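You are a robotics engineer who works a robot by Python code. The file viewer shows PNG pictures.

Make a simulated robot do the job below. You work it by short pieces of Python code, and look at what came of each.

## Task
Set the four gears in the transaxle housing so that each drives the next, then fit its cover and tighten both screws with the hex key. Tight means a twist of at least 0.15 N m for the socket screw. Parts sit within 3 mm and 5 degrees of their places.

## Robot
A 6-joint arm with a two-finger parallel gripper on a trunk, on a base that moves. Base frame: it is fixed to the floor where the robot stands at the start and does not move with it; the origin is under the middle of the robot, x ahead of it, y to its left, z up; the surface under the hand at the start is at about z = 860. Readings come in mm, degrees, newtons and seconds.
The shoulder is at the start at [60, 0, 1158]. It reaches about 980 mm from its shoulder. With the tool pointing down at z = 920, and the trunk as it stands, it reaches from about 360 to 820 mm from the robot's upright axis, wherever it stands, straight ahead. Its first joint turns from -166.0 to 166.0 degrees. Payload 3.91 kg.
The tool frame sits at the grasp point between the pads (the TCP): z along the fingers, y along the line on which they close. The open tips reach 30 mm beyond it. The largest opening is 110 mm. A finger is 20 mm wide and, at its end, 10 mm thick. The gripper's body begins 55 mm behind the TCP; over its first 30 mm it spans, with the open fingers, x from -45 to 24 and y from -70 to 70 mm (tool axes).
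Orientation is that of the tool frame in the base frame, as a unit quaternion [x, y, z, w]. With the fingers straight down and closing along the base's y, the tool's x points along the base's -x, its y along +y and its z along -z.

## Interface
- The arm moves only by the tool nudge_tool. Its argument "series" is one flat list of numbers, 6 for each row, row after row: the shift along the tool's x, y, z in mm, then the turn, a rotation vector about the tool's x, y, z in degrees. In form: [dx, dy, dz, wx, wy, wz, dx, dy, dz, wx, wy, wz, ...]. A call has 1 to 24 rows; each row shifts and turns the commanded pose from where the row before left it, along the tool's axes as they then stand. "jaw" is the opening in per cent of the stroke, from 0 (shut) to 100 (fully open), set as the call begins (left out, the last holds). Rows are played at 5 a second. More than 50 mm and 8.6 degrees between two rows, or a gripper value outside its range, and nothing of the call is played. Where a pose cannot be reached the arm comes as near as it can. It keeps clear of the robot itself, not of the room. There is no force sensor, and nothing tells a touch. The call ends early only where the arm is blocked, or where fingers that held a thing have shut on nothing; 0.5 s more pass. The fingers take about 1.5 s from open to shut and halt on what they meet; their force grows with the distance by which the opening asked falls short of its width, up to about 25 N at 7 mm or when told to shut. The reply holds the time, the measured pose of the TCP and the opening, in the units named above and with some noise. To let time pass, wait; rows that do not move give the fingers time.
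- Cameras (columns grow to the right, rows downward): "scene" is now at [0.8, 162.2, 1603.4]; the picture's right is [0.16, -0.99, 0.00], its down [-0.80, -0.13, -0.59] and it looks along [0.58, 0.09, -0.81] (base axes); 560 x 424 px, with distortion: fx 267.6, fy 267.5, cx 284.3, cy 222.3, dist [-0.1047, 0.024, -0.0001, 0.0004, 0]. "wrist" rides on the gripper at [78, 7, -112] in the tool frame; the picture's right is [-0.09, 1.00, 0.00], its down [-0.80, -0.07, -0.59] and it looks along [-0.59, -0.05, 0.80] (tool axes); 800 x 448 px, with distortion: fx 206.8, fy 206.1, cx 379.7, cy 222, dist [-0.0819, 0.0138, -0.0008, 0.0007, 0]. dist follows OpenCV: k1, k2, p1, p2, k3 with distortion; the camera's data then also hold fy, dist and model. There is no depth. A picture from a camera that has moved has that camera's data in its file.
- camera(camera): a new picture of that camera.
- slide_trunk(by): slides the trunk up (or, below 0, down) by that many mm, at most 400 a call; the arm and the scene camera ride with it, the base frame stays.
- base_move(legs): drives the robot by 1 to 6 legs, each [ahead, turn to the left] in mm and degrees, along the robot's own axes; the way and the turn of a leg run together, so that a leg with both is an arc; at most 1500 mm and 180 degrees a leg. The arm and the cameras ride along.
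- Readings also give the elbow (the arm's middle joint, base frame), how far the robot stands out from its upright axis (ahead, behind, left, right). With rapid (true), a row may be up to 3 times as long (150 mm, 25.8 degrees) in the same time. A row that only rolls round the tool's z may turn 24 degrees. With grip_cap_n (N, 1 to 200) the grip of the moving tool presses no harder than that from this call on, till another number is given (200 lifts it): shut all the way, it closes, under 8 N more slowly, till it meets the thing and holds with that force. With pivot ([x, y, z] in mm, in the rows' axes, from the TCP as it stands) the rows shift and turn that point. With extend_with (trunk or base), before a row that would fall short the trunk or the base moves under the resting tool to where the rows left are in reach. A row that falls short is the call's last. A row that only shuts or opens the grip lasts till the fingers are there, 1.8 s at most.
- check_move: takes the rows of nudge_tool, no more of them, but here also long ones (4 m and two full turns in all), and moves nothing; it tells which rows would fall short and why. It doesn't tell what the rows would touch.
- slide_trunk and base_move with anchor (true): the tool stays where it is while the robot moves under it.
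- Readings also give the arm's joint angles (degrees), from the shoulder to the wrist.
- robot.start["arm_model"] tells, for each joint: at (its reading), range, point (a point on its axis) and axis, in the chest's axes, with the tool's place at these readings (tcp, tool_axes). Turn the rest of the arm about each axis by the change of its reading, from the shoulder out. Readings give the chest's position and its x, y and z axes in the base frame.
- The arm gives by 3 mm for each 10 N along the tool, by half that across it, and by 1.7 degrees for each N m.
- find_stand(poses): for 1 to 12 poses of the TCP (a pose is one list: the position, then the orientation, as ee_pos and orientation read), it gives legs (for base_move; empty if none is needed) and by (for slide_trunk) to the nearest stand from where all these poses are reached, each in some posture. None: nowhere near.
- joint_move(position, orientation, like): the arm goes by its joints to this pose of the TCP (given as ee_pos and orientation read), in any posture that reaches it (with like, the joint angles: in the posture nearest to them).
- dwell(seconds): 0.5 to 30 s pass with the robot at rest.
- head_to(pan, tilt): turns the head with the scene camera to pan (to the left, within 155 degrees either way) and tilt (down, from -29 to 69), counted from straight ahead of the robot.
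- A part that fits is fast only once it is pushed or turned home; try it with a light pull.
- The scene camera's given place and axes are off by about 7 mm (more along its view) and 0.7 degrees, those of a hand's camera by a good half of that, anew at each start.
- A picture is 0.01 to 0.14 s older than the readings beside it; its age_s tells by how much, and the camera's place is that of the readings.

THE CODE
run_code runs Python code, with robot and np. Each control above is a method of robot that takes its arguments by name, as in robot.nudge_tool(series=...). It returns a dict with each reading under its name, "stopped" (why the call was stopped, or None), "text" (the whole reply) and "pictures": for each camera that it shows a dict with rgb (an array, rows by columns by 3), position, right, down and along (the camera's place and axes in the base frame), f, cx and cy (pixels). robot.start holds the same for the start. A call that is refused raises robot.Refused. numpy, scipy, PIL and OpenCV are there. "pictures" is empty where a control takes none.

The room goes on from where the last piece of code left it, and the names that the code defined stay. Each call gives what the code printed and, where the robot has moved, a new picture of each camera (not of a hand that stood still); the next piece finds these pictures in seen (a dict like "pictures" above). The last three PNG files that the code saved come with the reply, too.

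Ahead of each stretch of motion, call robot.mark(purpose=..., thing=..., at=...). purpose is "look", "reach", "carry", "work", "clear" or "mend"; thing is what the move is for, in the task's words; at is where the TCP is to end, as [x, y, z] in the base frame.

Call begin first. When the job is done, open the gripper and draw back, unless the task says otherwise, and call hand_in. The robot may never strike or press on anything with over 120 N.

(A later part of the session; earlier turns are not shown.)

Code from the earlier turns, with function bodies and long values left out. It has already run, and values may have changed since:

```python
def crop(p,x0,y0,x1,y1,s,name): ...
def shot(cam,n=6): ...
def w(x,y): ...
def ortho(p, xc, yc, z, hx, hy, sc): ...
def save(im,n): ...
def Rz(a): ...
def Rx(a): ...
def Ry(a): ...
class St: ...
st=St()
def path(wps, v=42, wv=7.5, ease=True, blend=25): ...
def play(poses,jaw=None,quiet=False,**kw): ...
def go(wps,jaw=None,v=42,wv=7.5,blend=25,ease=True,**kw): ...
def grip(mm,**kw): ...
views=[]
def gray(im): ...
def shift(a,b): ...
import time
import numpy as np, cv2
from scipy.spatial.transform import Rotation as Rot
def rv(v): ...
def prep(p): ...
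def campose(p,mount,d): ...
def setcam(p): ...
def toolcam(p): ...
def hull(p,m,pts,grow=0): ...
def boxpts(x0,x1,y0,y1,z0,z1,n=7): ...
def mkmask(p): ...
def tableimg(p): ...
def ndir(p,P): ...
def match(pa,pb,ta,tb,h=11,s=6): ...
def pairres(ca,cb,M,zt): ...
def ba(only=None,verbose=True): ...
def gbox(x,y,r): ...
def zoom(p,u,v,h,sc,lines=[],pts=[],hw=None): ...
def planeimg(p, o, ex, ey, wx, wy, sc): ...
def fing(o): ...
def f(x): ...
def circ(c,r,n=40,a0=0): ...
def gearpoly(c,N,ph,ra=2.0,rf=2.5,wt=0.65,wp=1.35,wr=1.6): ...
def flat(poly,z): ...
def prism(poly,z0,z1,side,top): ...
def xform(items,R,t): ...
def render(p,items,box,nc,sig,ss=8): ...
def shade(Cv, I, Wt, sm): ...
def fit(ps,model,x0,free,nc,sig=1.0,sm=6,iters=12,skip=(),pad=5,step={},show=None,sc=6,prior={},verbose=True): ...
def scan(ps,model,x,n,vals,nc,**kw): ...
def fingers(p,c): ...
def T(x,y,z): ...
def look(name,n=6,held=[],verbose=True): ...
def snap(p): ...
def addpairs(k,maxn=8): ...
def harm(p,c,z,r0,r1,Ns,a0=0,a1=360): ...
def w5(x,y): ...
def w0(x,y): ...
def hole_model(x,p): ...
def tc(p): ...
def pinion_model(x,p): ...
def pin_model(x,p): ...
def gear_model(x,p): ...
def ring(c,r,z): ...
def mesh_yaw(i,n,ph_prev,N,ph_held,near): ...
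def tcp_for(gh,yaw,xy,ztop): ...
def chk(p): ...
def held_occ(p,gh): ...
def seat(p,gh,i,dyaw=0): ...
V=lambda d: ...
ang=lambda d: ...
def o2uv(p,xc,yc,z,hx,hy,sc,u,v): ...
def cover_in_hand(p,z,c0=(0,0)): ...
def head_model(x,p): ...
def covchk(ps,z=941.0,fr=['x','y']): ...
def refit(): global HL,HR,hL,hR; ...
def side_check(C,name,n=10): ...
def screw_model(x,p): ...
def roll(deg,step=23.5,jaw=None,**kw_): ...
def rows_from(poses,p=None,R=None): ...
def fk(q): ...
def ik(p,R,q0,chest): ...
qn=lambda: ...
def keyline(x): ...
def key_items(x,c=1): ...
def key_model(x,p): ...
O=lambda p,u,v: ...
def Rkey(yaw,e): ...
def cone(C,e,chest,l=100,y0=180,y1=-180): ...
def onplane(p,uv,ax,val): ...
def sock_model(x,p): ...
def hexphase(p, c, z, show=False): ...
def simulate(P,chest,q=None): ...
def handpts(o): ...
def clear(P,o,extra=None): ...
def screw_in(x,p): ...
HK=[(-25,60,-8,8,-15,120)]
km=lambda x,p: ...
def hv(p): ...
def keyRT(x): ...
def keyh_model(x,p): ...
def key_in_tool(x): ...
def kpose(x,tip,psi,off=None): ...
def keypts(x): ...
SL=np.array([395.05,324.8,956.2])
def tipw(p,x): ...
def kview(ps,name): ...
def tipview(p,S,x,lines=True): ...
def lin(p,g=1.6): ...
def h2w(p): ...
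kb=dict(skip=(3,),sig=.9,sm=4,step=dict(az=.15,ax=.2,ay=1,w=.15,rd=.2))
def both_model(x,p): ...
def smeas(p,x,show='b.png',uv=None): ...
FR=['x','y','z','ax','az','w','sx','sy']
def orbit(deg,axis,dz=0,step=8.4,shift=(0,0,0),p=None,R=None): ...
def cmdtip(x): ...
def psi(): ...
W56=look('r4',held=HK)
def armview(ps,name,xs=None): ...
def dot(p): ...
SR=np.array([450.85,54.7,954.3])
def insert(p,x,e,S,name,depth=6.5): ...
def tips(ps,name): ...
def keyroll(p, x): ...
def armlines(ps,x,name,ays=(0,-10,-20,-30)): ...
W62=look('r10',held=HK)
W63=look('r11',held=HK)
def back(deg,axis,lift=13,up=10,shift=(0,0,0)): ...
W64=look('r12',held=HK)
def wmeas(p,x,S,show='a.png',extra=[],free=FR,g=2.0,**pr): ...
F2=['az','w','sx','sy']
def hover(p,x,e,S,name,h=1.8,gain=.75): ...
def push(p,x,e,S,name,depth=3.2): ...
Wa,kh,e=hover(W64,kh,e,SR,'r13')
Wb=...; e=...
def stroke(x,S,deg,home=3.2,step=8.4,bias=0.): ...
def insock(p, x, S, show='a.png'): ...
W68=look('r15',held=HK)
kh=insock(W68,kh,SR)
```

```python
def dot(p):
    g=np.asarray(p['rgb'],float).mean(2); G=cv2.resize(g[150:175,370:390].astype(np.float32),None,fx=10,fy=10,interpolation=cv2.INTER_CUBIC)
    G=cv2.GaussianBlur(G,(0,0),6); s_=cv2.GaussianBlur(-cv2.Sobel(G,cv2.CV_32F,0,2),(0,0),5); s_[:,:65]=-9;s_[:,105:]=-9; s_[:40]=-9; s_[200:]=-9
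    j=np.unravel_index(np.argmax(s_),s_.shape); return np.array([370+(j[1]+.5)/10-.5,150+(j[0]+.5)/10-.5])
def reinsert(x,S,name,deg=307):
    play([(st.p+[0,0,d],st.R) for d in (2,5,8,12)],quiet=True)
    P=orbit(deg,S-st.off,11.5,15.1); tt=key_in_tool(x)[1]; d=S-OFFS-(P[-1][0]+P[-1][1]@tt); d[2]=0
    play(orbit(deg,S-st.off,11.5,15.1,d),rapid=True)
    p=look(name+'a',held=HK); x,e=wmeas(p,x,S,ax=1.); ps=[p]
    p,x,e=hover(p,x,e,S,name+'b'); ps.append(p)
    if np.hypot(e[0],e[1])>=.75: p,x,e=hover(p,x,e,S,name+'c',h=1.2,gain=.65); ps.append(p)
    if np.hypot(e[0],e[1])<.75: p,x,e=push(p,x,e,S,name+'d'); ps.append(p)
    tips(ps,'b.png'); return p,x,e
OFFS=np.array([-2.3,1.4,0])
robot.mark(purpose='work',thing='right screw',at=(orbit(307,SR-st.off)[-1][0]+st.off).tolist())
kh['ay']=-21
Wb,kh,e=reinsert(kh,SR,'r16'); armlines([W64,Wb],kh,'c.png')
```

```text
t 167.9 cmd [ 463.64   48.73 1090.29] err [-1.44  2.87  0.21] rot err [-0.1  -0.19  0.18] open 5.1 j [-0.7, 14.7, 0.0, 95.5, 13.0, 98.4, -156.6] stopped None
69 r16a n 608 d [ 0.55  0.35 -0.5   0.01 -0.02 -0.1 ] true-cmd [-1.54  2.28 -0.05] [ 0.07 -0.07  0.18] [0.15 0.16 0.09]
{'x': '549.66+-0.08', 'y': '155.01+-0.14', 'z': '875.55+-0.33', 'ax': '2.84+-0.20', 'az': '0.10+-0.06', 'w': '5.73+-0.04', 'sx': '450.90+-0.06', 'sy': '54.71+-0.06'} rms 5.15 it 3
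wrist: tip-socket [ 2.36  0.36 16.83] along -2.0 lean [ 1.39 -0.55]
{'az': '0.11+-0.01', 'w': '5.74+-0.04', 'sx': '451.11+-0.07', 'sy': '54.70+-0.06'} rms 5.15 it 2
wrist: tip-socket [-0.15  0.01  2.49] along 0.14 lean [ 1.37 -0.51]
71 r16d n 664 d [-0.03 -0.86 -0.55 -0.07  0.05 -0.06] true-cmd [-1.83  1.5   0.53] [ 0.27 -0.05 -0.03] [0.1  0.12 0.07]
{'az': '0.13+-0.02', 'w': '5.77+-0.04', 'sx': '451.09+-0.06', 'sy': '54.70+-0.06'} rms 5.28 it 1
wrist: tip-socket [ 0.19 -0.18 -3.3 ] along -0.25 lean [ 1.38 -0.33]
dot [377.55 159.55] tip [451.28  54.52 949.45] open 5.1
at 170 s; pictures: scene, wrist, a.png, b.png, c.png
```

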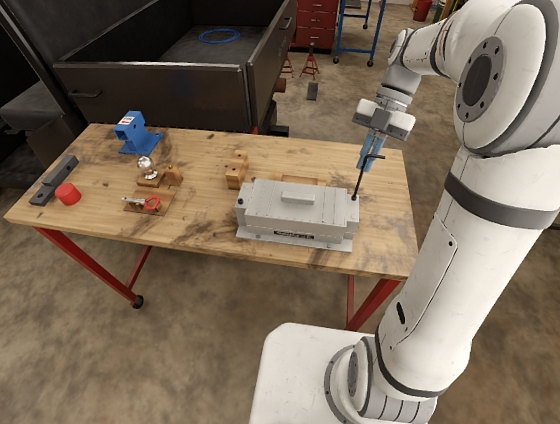

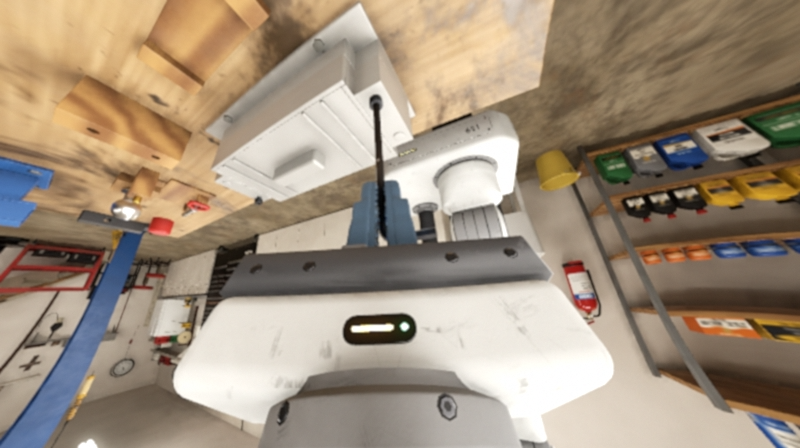

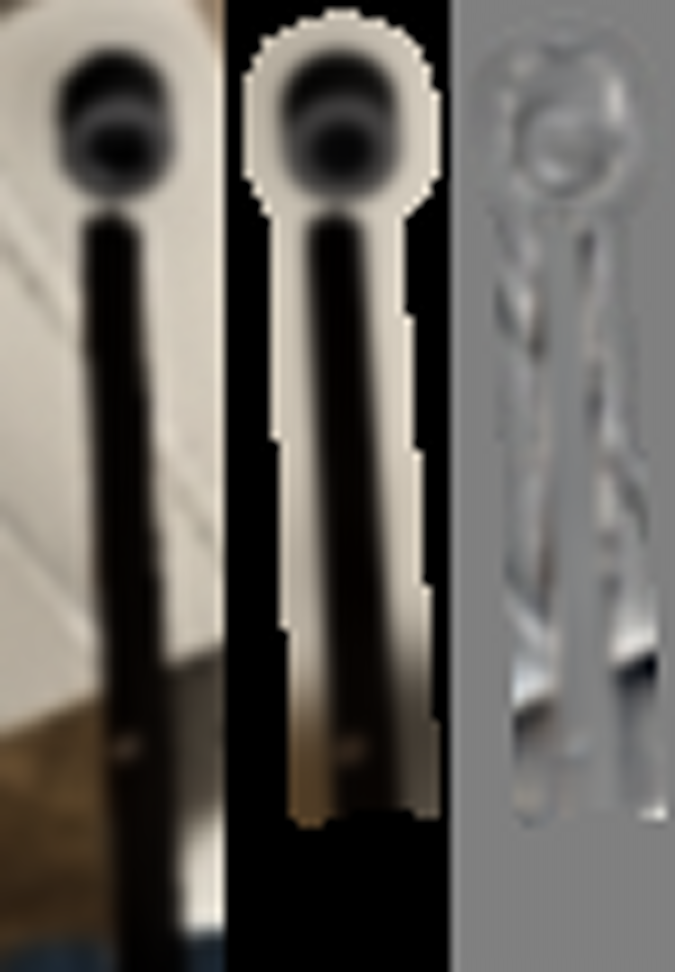

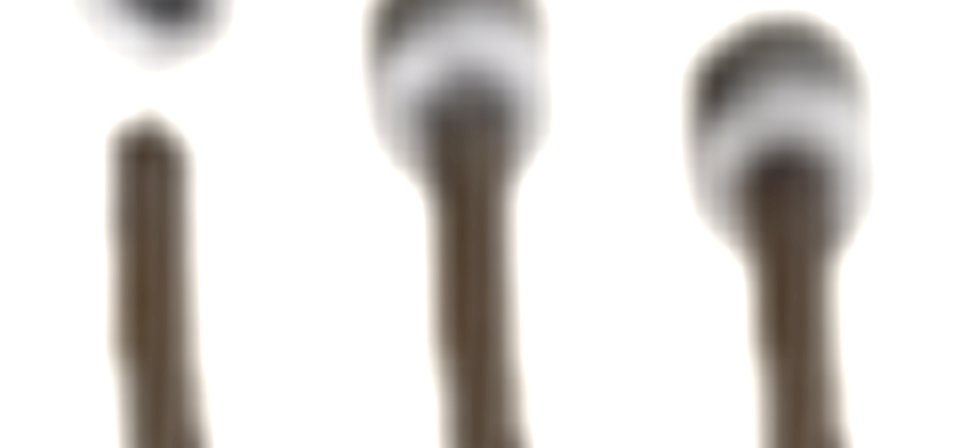

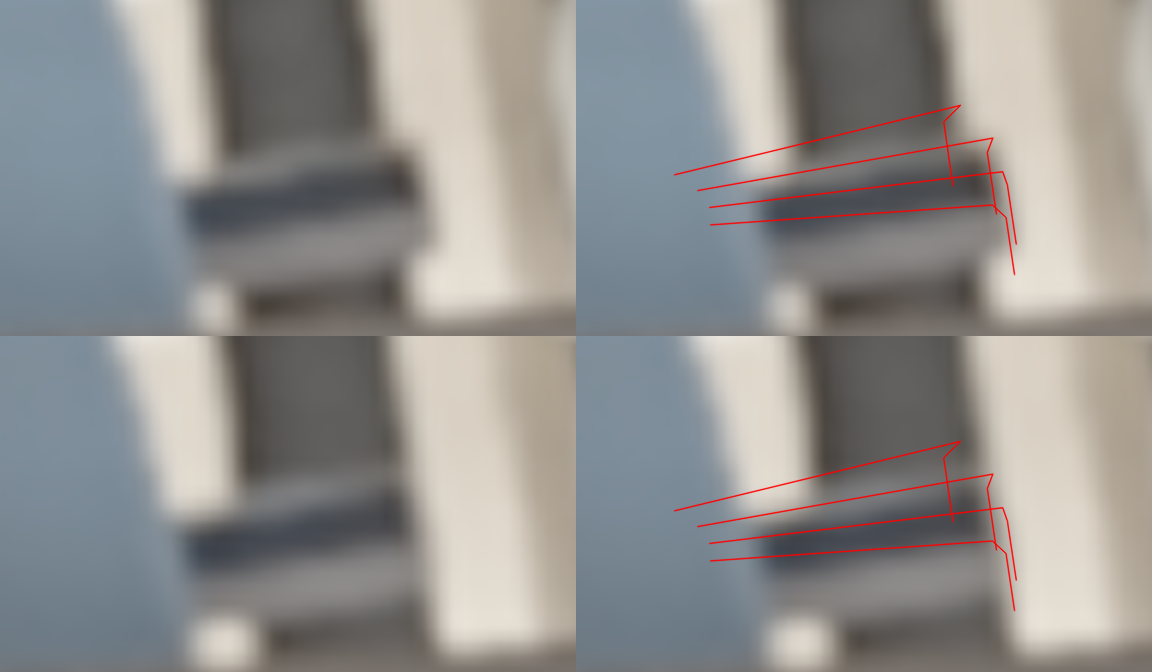

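```python
import inspect
print(kh, SR, SL, psi(), st.off)
print({k:v for k,v in st.r.items() if k not in ('pictures',)})
```

```text
{'x': np.float64(549.6642136978234), 'y': np.float64(155.0113300357856), 'z': np.float64(875.5536211023481), 'L': np.float64(136.56165326484665), 'S': np.float64(36.45279791899014), 'rb': np.float64(9.899206081615317), 'w': np.float64(5.773432592556698), 'ph': 0, 'az': np.float64(0.1320415896661119), 'ax': np.float64(2.8352489691015346), 'ay': -21, 'rms': np.float64(5.278661719882706), 'yd': np.float64(66.94010384709102), 'rd': 1.5, 'sx': np.float64(451.0884560877221), 'sy': np.float64(54.698389940417336), 'sz': np.float64(952.75), 'kx': 0, 'ky': 0} [450.95  54.65 952.75] [395.05 324.8  956.2 ] 155.31651083236386 [-2.5  1.2  0.5]
{'stopped': None, 'text': "clock: 170.0\nee_pos: [459.3, 50.0, 1070.8]\norientation: [0.941, -0.203, -0.265, -0.061]\nopening: 5.1\njoint angles: [-0.4, 15.2, 0.0, 98.0, 13.1, 95.5, -157.3]\nelbow: [201.3, -0.6, 1358.1]\njoints allow a turn about the tool's z of: [330.0, -10.0]\ntrunk travel left (down, up): [-403.0, 207.0]\nrobot x, y, heading: [-0.2, 3.0, 0.0]\nstands out: [612.0, 260.0, 263.0, 263.0]\nchest position: [1.0, 0.9, 980.8]\nchest axes: [[1.0, 0.0, -0.0001], [0.0, 1.0, -0.0001], [0.0001, 0.0001, 1.0]]\nhead pan, tilt: [9.0, 53.8]", 'clock': 170.0, 'ee_pos': [459.3, 50.0, 1070.8], 'orientation': [0.941, -0.203, -0.265, -0.061], 'opening': 5.1, 'joint angles': [-0.4, 15.2, 0.0, 98.0, 13.1, 95.5, -157.3], 'elbow': [201.3, -0.6, 1358.1], "joints allow a turn about the tool's z of": [330.0, -10.0], 'trunk travel left (down, up)': [-403.0, 207.0], 'robot x, y, heading': [-0.2, 3.0, 0.0], 'stands out': [612.0, 260.0, 263.0, 263.0], 'chest position': [1.0, 0.9, 980.8], 'chest axes': [[1.0, 0.0, -0.0001], [0.0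, 1.0, -0.0001], [0.0001, 0.0001, 1.0]], 'head pan, tilt': [9.0, 53.8]}
at 170 s; pictures: none, as the robot has not moved
```

```python
s=shot('scene'); save(s['rgb'],'s.png'); save(Wb['rgb'],'w.png'); armlines([Wb],kh,'al.png'); print(dot(Wb), tipw(Wb,kh))
```

```text
[377.55 159.55] (array([451.28,  54.52, 949.45]), array([ 0.02, -0.01, -1.  ]))
at 170 s; pictures: s.png, w.png, al.png
```

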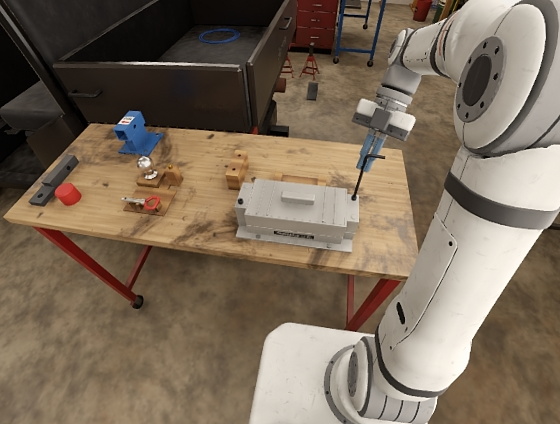

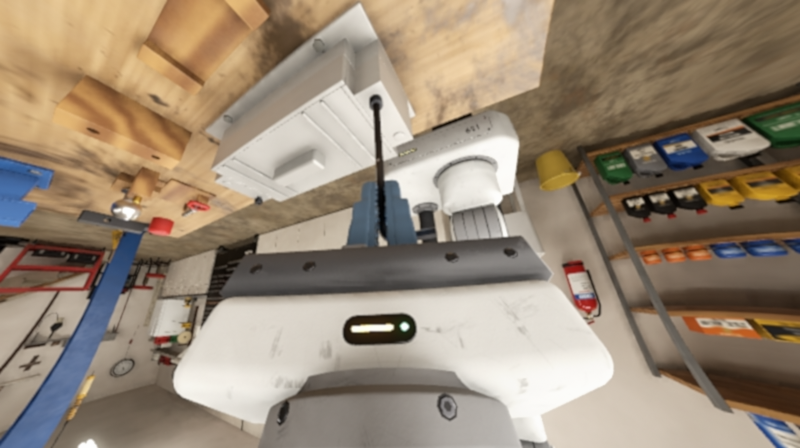

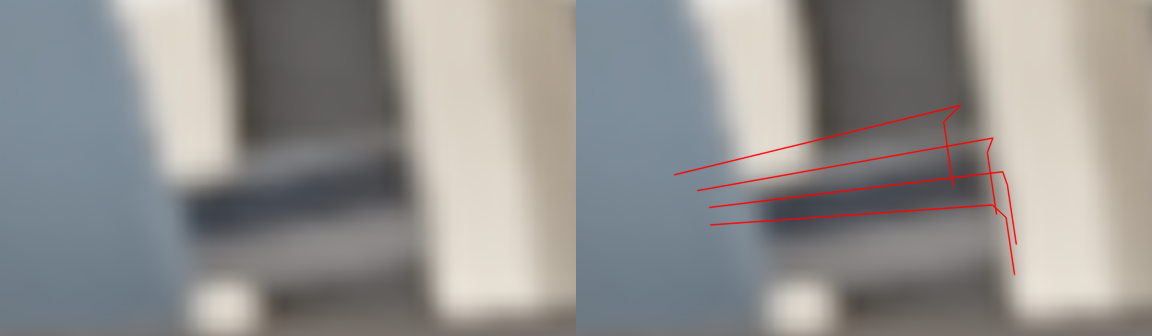

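```python
P=stroke(kh,SR,-170,bias=.4); print(clear(P,5,keypts(kh)))
robot.mark(purpose='work',thing='right screw, with the hex key',at=[float(v) for v in P[-1][0]])
play(P); SR[2]-=170*1.25/360
Wc=look('Wc',held=HK); kh=insock(Wc,kh,SR); armlines([Wb,Wc],kh,'al.png'); kview([Wb,Wc],'b.png')
```

```text
{'key-box': (11.8, 15), 'key-ears': (0.1, 23), 'key-sR': (0.0, 0)}
t 175.2 cmd [ 441.37   56.48 1065.5 ] err [-1.77  2.02  1.6 ] rot err [-0.23 -0.45  0.21] open 5.1 j [-17.7, -14.2, 0.0, 131.9, -29.4, 36.9, 51.5] stopped None
72 Wc n 627 d [-0.52 -0.05  0.19  0.   -0.07  0.05] true-cmd [-1.28  1.87  2.73] [-0.26 -0.54  0.32] [0.11 0.13 0.14]
{'az': '0.42+-0.02', 'w': '5.71+-0.05', 'sx': '451.04+-0.07', 'sy': '55.08+-0.06'} rms 5.69 it 2
wrist: tip-socket [ 2.55 -0.87 -4.16] along 2.68 lean [ 0.47 -0.55]
{'az': '0.37+-0.02', 'w': '5.64+-0.05', 'sx': '451.02+-0.08', 'sy': '55.08+-0.06'} rms 5.68 it 2
wrist: tip-socket [-0.01 -0.13 -4.15] along 0.02 lean [-0.92 -0.15]
ax 4.28 dot [377.15 159.15] tip [451.01  54.95 948.01] open 5.1 psi -14.7
at 175 s; pictures: scene, wrist, a.png, al.png, b.png
```

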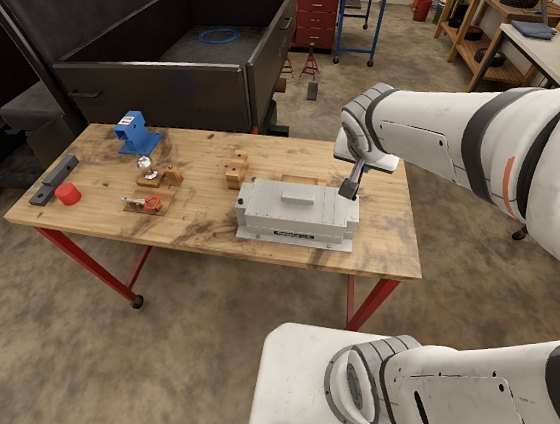

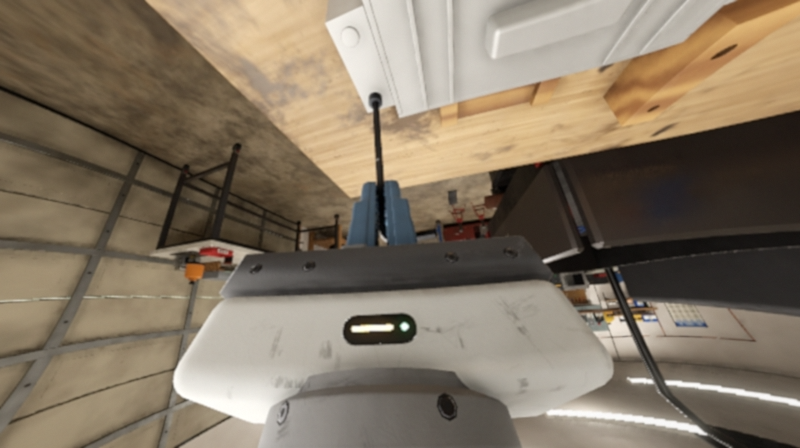

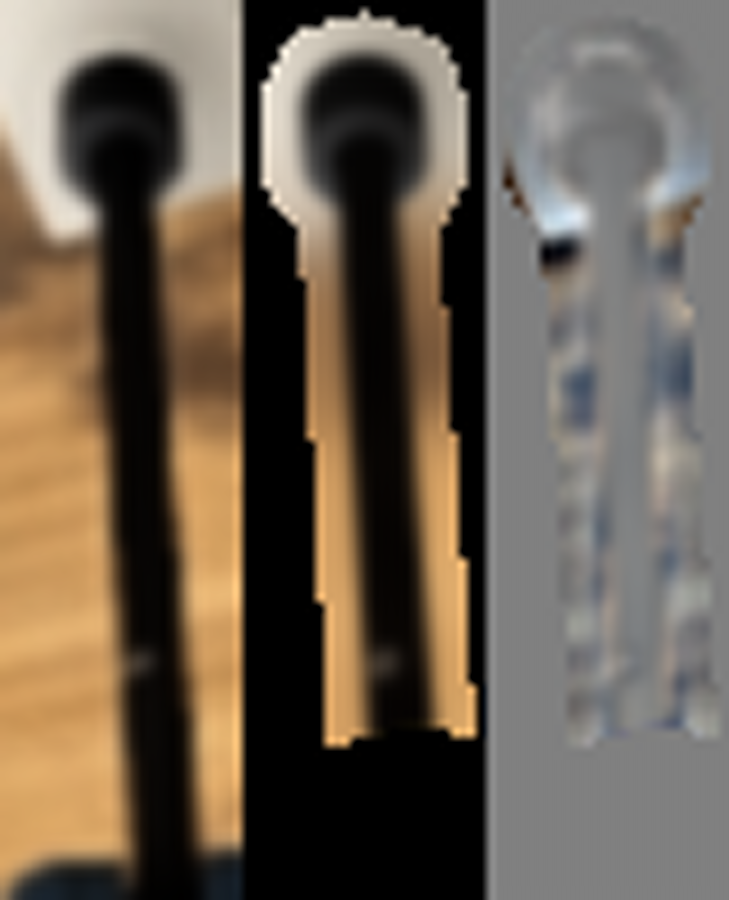

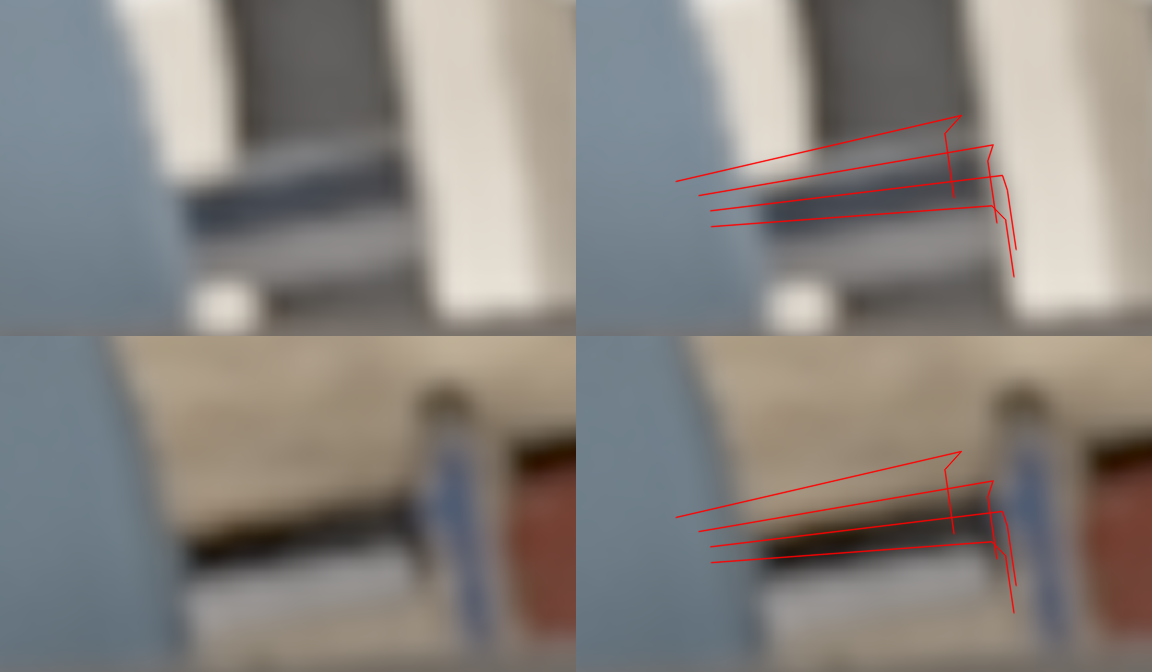

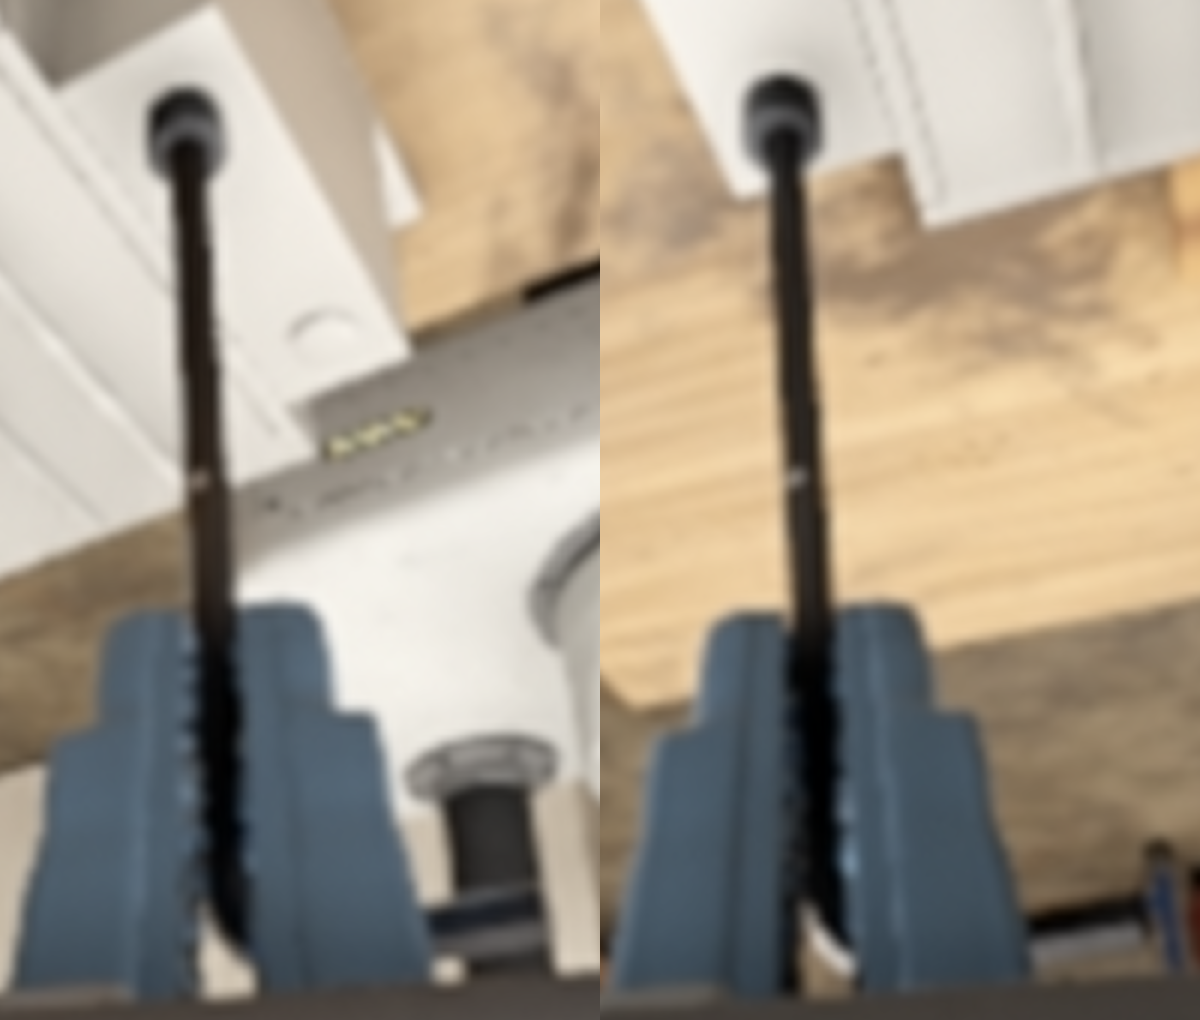

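```python
def quick(name):
    robot.camera(camera='wrist'); time.sleep(.3); p=shot('wrist',6); p={k:v for k,v in p.items() if k not in('all','replies')}
    p['name']=name; p['open']=st.r['opening']; p['psi']=psi(); p['rz']=Rot.from_matrix(st.M@st.R.T).as_rotvec(degrees=True); return p
def strip(ps,name):
    save(np.hstack([np.vstack([zoom(dict(rgb=(p['rgb']/255)**.6*255),427,231,12,10,hw=14),zoom(dict(rgb=(p['rgb']/255)**.6*255),384,233,12,10,hw=14),zoom(dict(rgb=(p['rgb']/255)**.6*255),379,160,8,10,hw=14)]) for p in ps]),name)
def feat(p):
    g=np.asarray(p['rgb'],float).mean(2); o=[]
    for c0,c1 in ((424,432),):
        a=np.mean([np.interp(np.arange(222,243,.05)-(c-428)*.13,np.arange(g.shape[0]),g[:,c]) for c in range(c0,c1)],0)
        a=cv2.GaussianBlur(a[:,None],(1,0),sigmaX=.1,sigmaY=12)[:,0]; d=np.gradient(a)*20
        from scipy.signal import find_peaks
        o.append([(round(222+.05*i,2),int(d[i])) for i in find_peaks(abs(d),height=8)[0]])
    return o
def tstep(S,deg=13):
    play(orbit(-deg,S-st.off,-deg*1.25/360,step=13.5),quiet=True); S[2]-=deg*1.25/360
    p=quick('q'); print('psi',round(psi(),1),'open',p['open'],'err',st.m-st.p,'rot',p['rz'],'dot',dot(p),feat(p)); return p
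print(feat(Wb),feat(Wc))
Q=[Wc]; P=orbit(-13,SR-st.off)
robot.mark(purpose='work',thing='right screw, with the hex key',at=[float(v) for v in P[-1][0]])
Q.append(tstep(SR)); strip([Wb]+Q,'b.png')
```

```text
[[(np.float64(226.85), 9), (np.float64(229.7), -14), (np.float64(233.95), 18), (np.float64(238.55), -16), (np.float64(241.8), 8)]] [[(np.float64(229.45), -23), (np.float64(234.15), 28), (np.float64(241.95), -9)]]
psi -27.7 open 5.1 err [-2.36  0.19  3.05] rot [-0.11 -0.33  0.37] dot [377.15 159.15] [[(np.float64(229.2), -27), (np.float64(234.05), 33), (np.float64(242.0), -11)]]
at 176 s; pictures: scene, wrist, b.png
```

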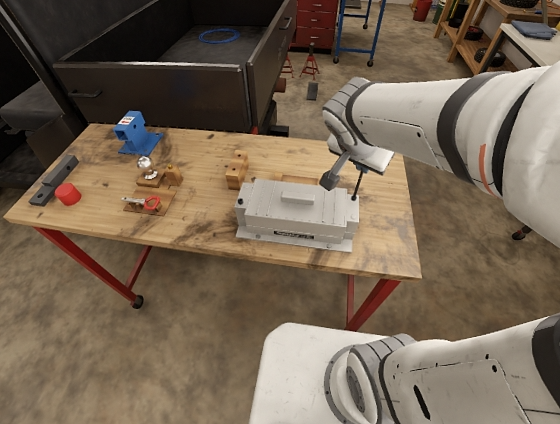

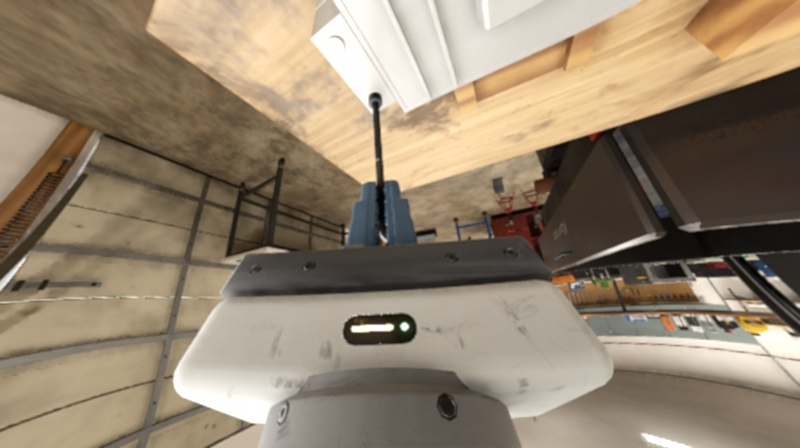

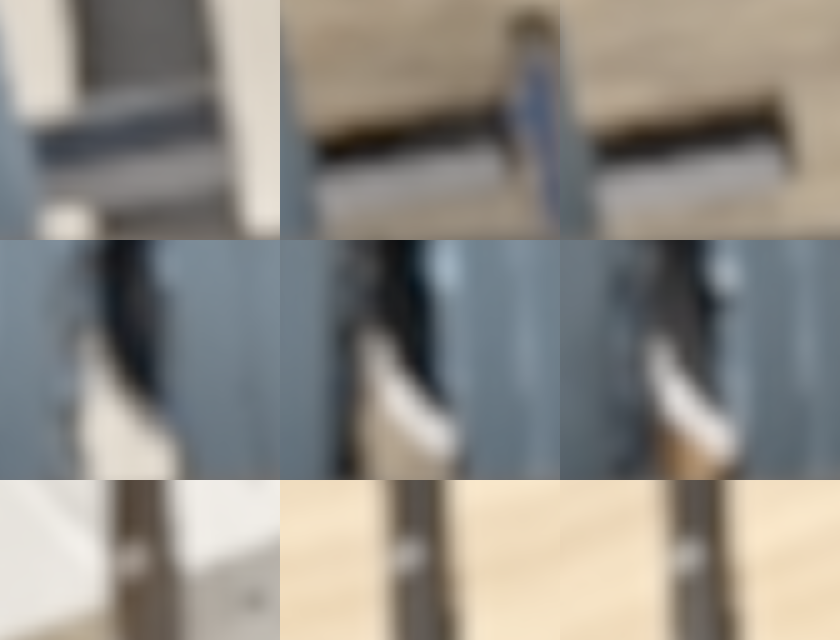

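```python
from scipy.signal import find_peaks
def ridge(p,ref):
    c=[(abs(v-ref),v) for v,s in feat(p)[0]]; return min(c)[1] if c else np.nan
def creep(S,Q,stop,deg=13,ref=234.05):
    d0=dot(Q[-1]); o0=Q[-1]['open']; r0=ridge(Q[-1],ref); n=int(((psi()-stop)%360+.5)//deg)
    robot.mark(purpose='work',thing='screw, with the hex key',at=[float(v) for v in orbit(-deg*n,S-st.off)[-1][0]])
    for i in range(n):
        p=tstep(S,deg); Q.append(p); r=ridge(p,r0); d=dot(p)
        if not abs(r-r0)<.5 or abs(d-d0).max()>.55 or abs(p['open']-o0)>.15 or p['rz'][2]>.75 or st.r['stopped']: print('CHANGE',r-r0,d-d0,p['open']-o0); break
        r0=(r+r0)/2; d0=(d+d0)/2
creep(SR,Q,-153,13.9); strip(Q[-5:],'b.png'); print(SR,st.r['joint angles'])
```

```text
psi -41.6 open 5.1 err [-1.45  0.29  3.5 ] rot [-0.38 -0.41  0.09] dot [377.05 159.25] [[(np.float64(229.65), -18), (np.float64(234.05), 35), (np.float64(238.9), -22)]]
psi -55.5 open 5.0 err [-2.28  1.47  1.95] rot [-0.49 -0.22  0.2 ] dot [376.85 159.55] [[(np.float64(229.5), -12), (np.float64(233.95), 34), (np.float64(238.45), -15)]]
psi -69.4 open 5.0 err [-2.04  0.64  3.29] rot [-0.57 -0.07  0.29] dot [377.05 159.65] [[(np.float64(225.25), 8), (np.float64(228.9), -15), (np.float64(233.9), 35), (np.float64(238.6), -25)]]
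psi -83.3 open 5.0 err [-2.66  2.1   3.74] rot [-0.36  0.19  0.08] dot [377.15 159.65] [[(np.float64(229.1), -14), (np.float64(233.9), 37), (np.float64(238.4), -12), (np.float64(241.65), -13)]]
psi -97.2 open 5.0 err [-1.77  1.38  2.39] rot [-0.34  0.17  0.05] dot [377.15 159.85] [[(np.float64(228.45), -21), (np.float64(233.85), 36), (np.float64(237.95), -9), (np.float64(241.95), -19)]]
psi -111.1 open 5.0 err [-2.6   0.78  2.74] rot [-0.25  0.11  0.1 ] dot [377.25 159.85] [[(np.float64(229.15), -10), (np.float64(233.85), 32), (np.float64(238.4), -16), (np.float64(241.95), -8)]]
psi -125.0 open 5.1 err [-1.78  1.17  3.39] rot [-0.69  0.13  0.19] dot [377.25 159.95] [[(np.float64(228.2), -43), (np.float64(233.75), 37), (np.float64(238.2), 10), (np.float64(241.9), -35)]]
psi -138.9 open 5.0 err [-2.24  2.26  3.64] rot [-0.22  0.3   0.66] dot [376.85 160.15] [[(np.float64(227.0), -38), (np.float64(232.7), 38), (np.float64(241.9), -31)]]
CHANGE -1.109375 [-0.37  0.28] -0.09999999999999964
[450.95  54.65 951.73] [-15.9, 16.6, 0.0, 97.2, -14.0, 96.7, 155.8]
at 183 s; pictures: scene, wrist, b.png
```

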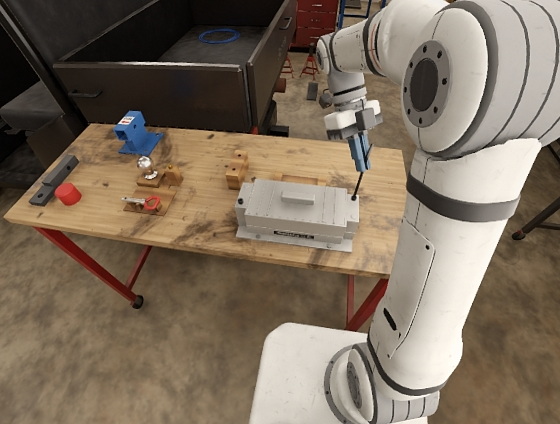

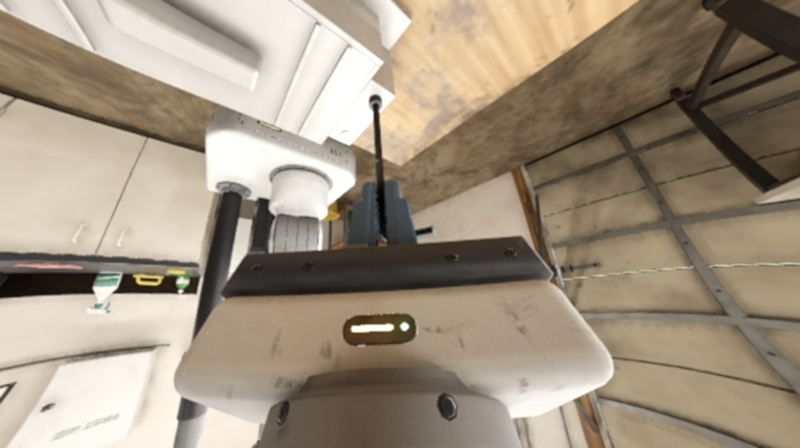

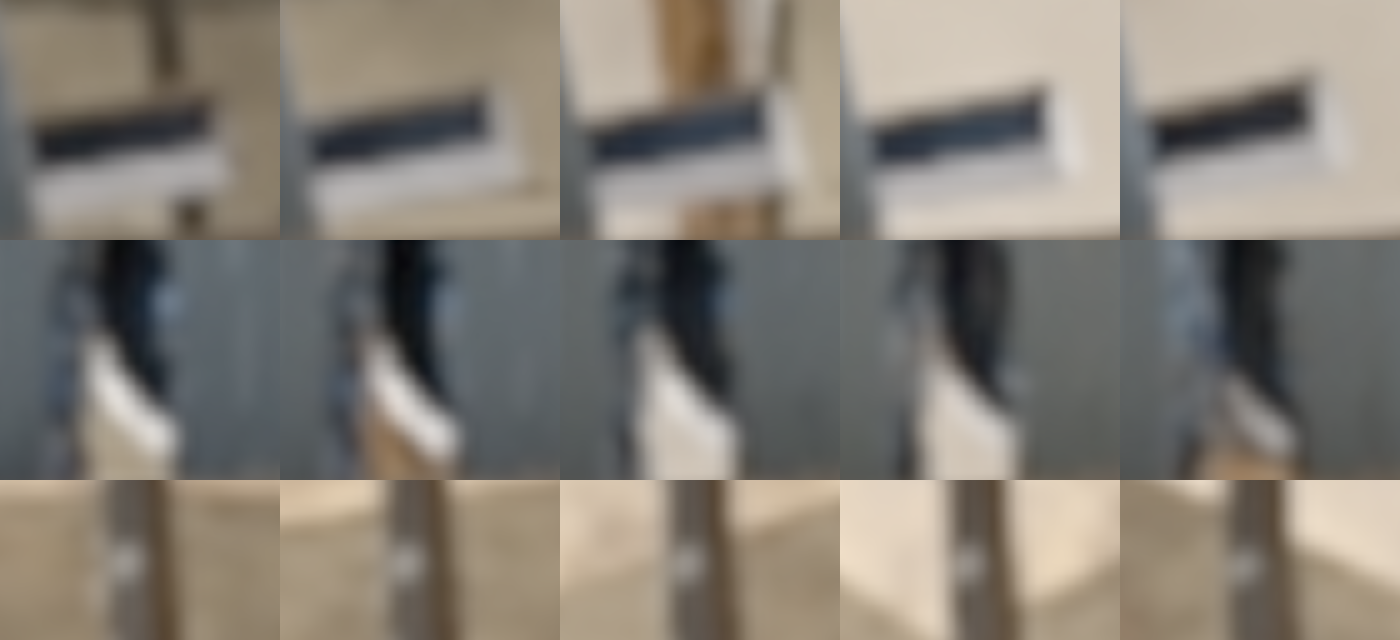

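```python
def avgread(n=40):
    E=[];Pp=[];O=[]
    for i in range(n):
        r=robot.camera(camera='wrist'); 
        if 'orientation' not in r: print(r.keys()); return
        E.append(Rot.from_matrix(Rot.from_quat(r['orientation']).as_matrix()@st.R.T).as_rotvec(degrees=True)); Pp.append(np.array(r['ee_pos'])-st.p); O.append(r['opening'])
    print('t',r['clock'],'rot',np.mean(E,0),'+-',np.std(E,0),'pos',np.mean(Pp,0),'open',np.mean(O).round(2),np.std(O).round(2)); return np.mean(E,0)
avgread(20)
Wd=look('Wd',held=HK); kh=insock(Wd,kh,SR); armlines([Q[-2],Wd],kh,'al.png',ays=(-10,-20,-30,-40)); kview([Q[-2],Wd],'b.png')
s=shot('scene',8); crop(s,330,120,390,210,12,'s.png')
```

```text
dict_keys(['stopped', 'text', 'taken', 'pictures'])
73 Wd n 559 d [ 0.87 -0.21 -0.64 -0.17 -0.03  0.29] true-cmd [-1.5   1.6   1.59] [-0.43  0.52  1.01] [0.18 0.2  0.17]
{'az': '0.36+-0.02', 'w': '5.47+-0.05', 'sx': '451.32+-0.07', 'sy': '54.63+-0.06'} rms 5.98 it 4
wrist: tip-socket [ 1.08  1.21 -5.28] along -1.61 lean [0.39 0.71]
{'az': '0.39+-0.02', 'w': '5.50+-0.05', 'sx': '451.38+-0.06', 'sy': '54.65+-0.06'} rms 6.00 it 4
wrist: tip-socket [-0.2   0.14 -5.29] along 0.06 lean [-0.27  0.15]
ax 3.41 dot [376.85 160.15] tip [451.18  54.79 946.44] open 5.0 psi -138.9
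at 183 s; pictures: al.png, b.png, s.png
```

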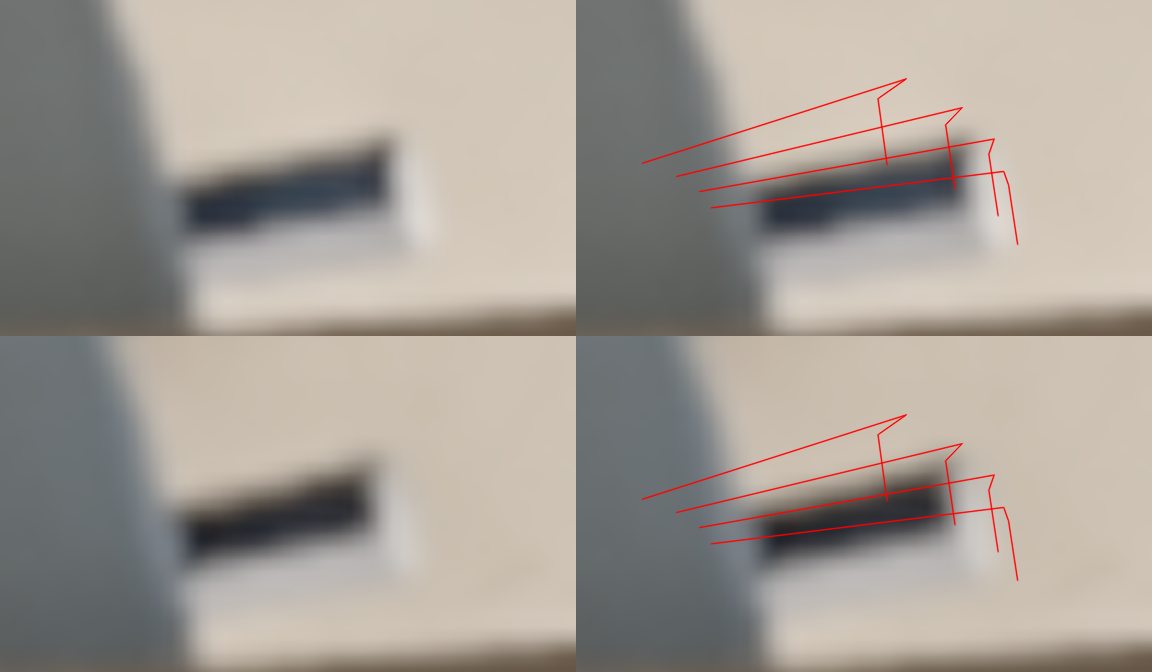

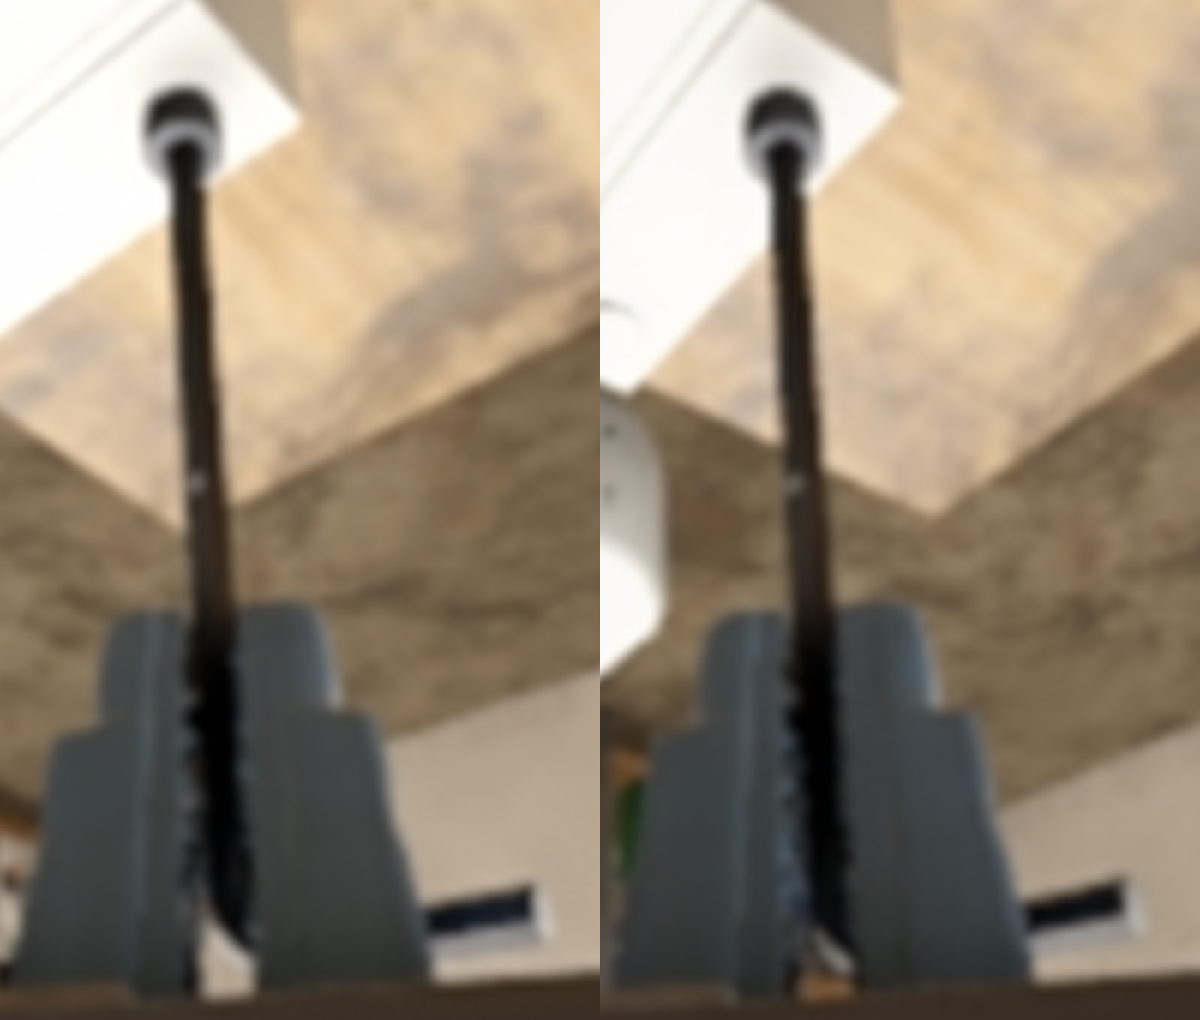

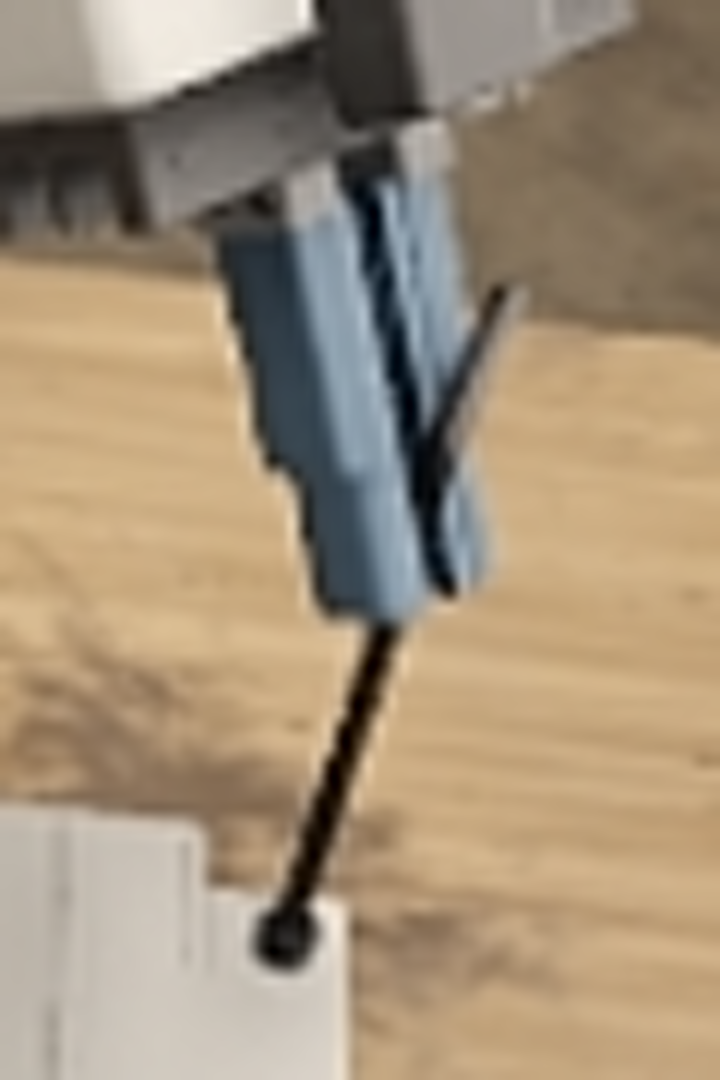

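```python
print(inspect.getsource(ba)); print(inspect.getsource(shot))
def camrot(p): return np.c_[p['right'],p['down'],p['along']]
print(Wd.keys())
for p in views[52:]:
    c=p['cmd']; m=p['meas']
    print(p['name'],'psi %.0f'%ang(c[1][:,2]),'vis',Rot.from_matrix(p['R']@c[1].T).as_rotvec(degrees=True),p['t']-c[0],'read',Rot.from_matrix(m[1]@c[1].T).as_rotvec(degrees=True),p['open'],dot(p),[(float(a),b) for a,b in feat(p)[0]])
```

```text
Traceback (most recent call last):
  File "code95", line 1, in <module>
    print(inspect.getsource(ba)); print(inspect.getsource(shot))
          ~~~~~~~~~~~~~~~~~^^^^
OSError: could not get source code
at 183 s; pictures: none, as the robot has not moved
```

```python
print(Wd.keys())
for p in views[52:]:
    c=p['cmd']; m=p['meas']
    print(p['name'],'psi %.0f'%ang(c[1][:,2]),'vis',Rot.from_matrix(p['R']@c[1].T).as_rotvec(degrees=True),p['t']-c[0],'read',Rot.from_matrix(m[1]@c[1].T).as_rotvec(degrees=True),p['open'],dot(p),[(float(a),b) for a,b in feat(p)[0] if 231<a<237])
```

```text
dict_keys(['position', 'right', 'down', 'along', 'f', 'cx', 'cy', 'fy', 'dist', 'model', 'age_s', 'rgb', 'name', 'cmd', 'meas', 'open', 'boxes', 'held', 'T0', 'd', 'g', 't', 'R', 'mask', 'tab'])
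r0 psi 115 vis [0.13 0.16 0.36] [-1.84 -0.1   2.07] read [0.01 0.07 0.2 ] 5.8 [379.25 161.25] [(233.0, -31)]
r1 psi 115 vis [0.12 0.08 0.18] [-2.41  0.1   1.96] read [0.12 0.04 0.12] 5.8 [379.25 161.25] [(233.1, -32)]
r2 psi 115 vis [0.22 0.06 0.17] [-2.51  0.06  3.94] read [ 0.18 -0.    0.  ] 5.8 [379.05 161.35] [(233.1, -32)]
r3 psi -5 vis [-0.26 -0.39  0.19] [-3.13  1.89  3.08] read [-0.27 -0.34 -0.06] 5.8 [378.75 161.25] [(233.5, -21)]
r4 psi -151 vis [-0.1   0.19  0.27] [-1.98  2.14  2.53] read [-0.04  0.04  0.05] 5.7 [378.55 161.65] [(231.4, -33), (236.15, 31)]
r5 psi 149 vis [0.06 0.12 0.2 ] [-1.47  2.2   0.88] read [-0.03  0.04  0.17] 5.7 [378.45 160.85] [(235.55, 10)]
r6a psi 149 vis [0.07 0.13 0.2 ] [-1.47  1.45  0.19] read [-0.03  0.04  0.17] 5.7 [378.45 160.85] [(235.55, 11)]
r6b psi 149 vis [0.35 0.24 0.21] [-1.97  1.24  7.12] read [0.11 0.12 0.15] 5.7 [378.45 160.85] [(235.6, 11)]
r7 psi 156 vis [0.26 0.45 0.05] [-2.01  1.5   4.01] read [ 0.15  0.52 -0.14] 5.7 [378.55 160.95] [(231.6, -12), (235.6, 17)]
r8 psi 86 vis [ 0.55 -0.18  0.58] [-2.99 -0.02  4.66] read [ 0.44 -0.2   0.31] 5.4 [378.05 161.45] []
r9 psi 94 vis [ 0.07 -0.1  -0.06] [-2.63 -0.13  0.42] read [ 0.09 -0.17 -0.22] 5.4 [377.95 161.45] []
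r10 psi 94 vis [ 0.05 -0.1   0.42] [-2.78  0.35  1.65] read [-0.15 -0.08  0.31] 5.4 [377.95 161.45] []
r11 psi -152 vis [-0.12  0.3   0.24] [-3.4   1.1   1.73] read [ 0.03  0.34 -0.05] 5.2 [377.85 161.35] [(233.75, 32)]
r12 psi 155 vis [0.02 0.28 0.43] [-1.46  1.53 -0.36] read [-0.08  0.26  0.34] 5.3 [377.85 160.25] [(233.95, 17)]
r13 psi 155 vis [0.11 0.29 0.19] [-2.09  1.02  0.15] read [0.05 0.12 0.06] 5.3 [377.95 160.35] [(233.95, 17)]
r14 psi 155 vis [0.09 0.27 0.18] [-1.98  1.35  0.08] read [0.05 0.12 0.06] 5.3 [377.95 160.35] [(233.95, 17)]
r15 psi -152 vis [-0.23  0.51  0.52] [-2.18  1.38  1.27] read [-0.12  0.46  0.26] 5.2 [377.65 160.35] [(233.8, 33)]
r16a psi 155 vis [ 0.07 -0.07  0.18] [-1.54  2.28 -0.05] read [-0.1  -0.19  0.18] 5.1 [377.45 159.65] [(233.95, 17)]
r16b psi 155 vis [ 0.1  -0.05  0.01] [-2.06  2.07  0.63] read [-0.02 -0.2   0.04] 5.1 [377.45 159.65] [(233.95, 18)]
r16d psi 155 vis [ 0.27 -0.05 -0.03] [-1.83  1.5   0.53] read [ 0.21  0.   -0.14] 5.1 [377.55 159.55] [(233.95, 18)]
Wc psi -15 vis [-0.26 -0.54  0.32] [-1.28  1.87  2.73] read [-0.23 -0.45  0.21] 5.1 [377.15 159.15] [(234.15, 28)]
Wd psi -139 vis [-0.43  0.52  1.01] [-1.5   1.6   1.59] read [-0.22  0.3   0.66] 5.0 [376.85 160.15] [(232.75, 39)]
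at 183 s; pictures: none, as the robot has not moved
```

```python
robot.mark(purpose='work',thing='right screw, with the hex key',at=[float(v) for v in orbit(-5,SR-st.off)[-1][0]])
z=SR[2]; Q.append(tstep(SR,5)); SR[2]=z
We=look('We',held=HK); kh=insock(We,dict(kh,ay=-29),SR); armlines([Q[-3],Wd,We],kh,'al.png',ays=(-10,-20,-30,-40)); strip([Q[-3],Wd,We],'b.png')
```

```text
psi -143.9 open 5.1 err [-2.03  1.6   2.95] rot [-0.48  0.36  0.92] dot [376.65 160.15] [[(np.float64(226.9), -26), (np.float64(232.55), 35), (np.float64(237.35), -9), (np.float64(241.9), -19)]]
74 We n 614 d [-0.78 -0.73  0.26 -0.14  0.05  0.14] true-cmd [-1.95  1.98  1.59] [-0.65  0.42  1.08] [0.15 0.18 0.16]
{'az': '0.43+-0.02', 'w': '5.79+-0.06', 'sx': '451.11+-0.07', 'sy': '54.76+-0.06'} rms 6.10 it 3
wrist: tip-socket [-0.14 -0.04 -5.29] along 0.14 lean [-0.14 -0.07]
{'az': '0.43+-0.02', 'w': '5.80+-0.06', 'sx': '451.10+-0.07', 'sy': '54.76+-0.06'} rms 6.09 it 2
wrist: tip-socket [-0.03  0.05 -5.29] along -0.01 lean [-0.08 -0.02]
ax 3.49 dot [376.65 160.15] tip [451.08  54.81 946.44] open 5.1 psi -143.9
at 184 s; pictures: scene, wrist, a.png, al.png, b.png
```

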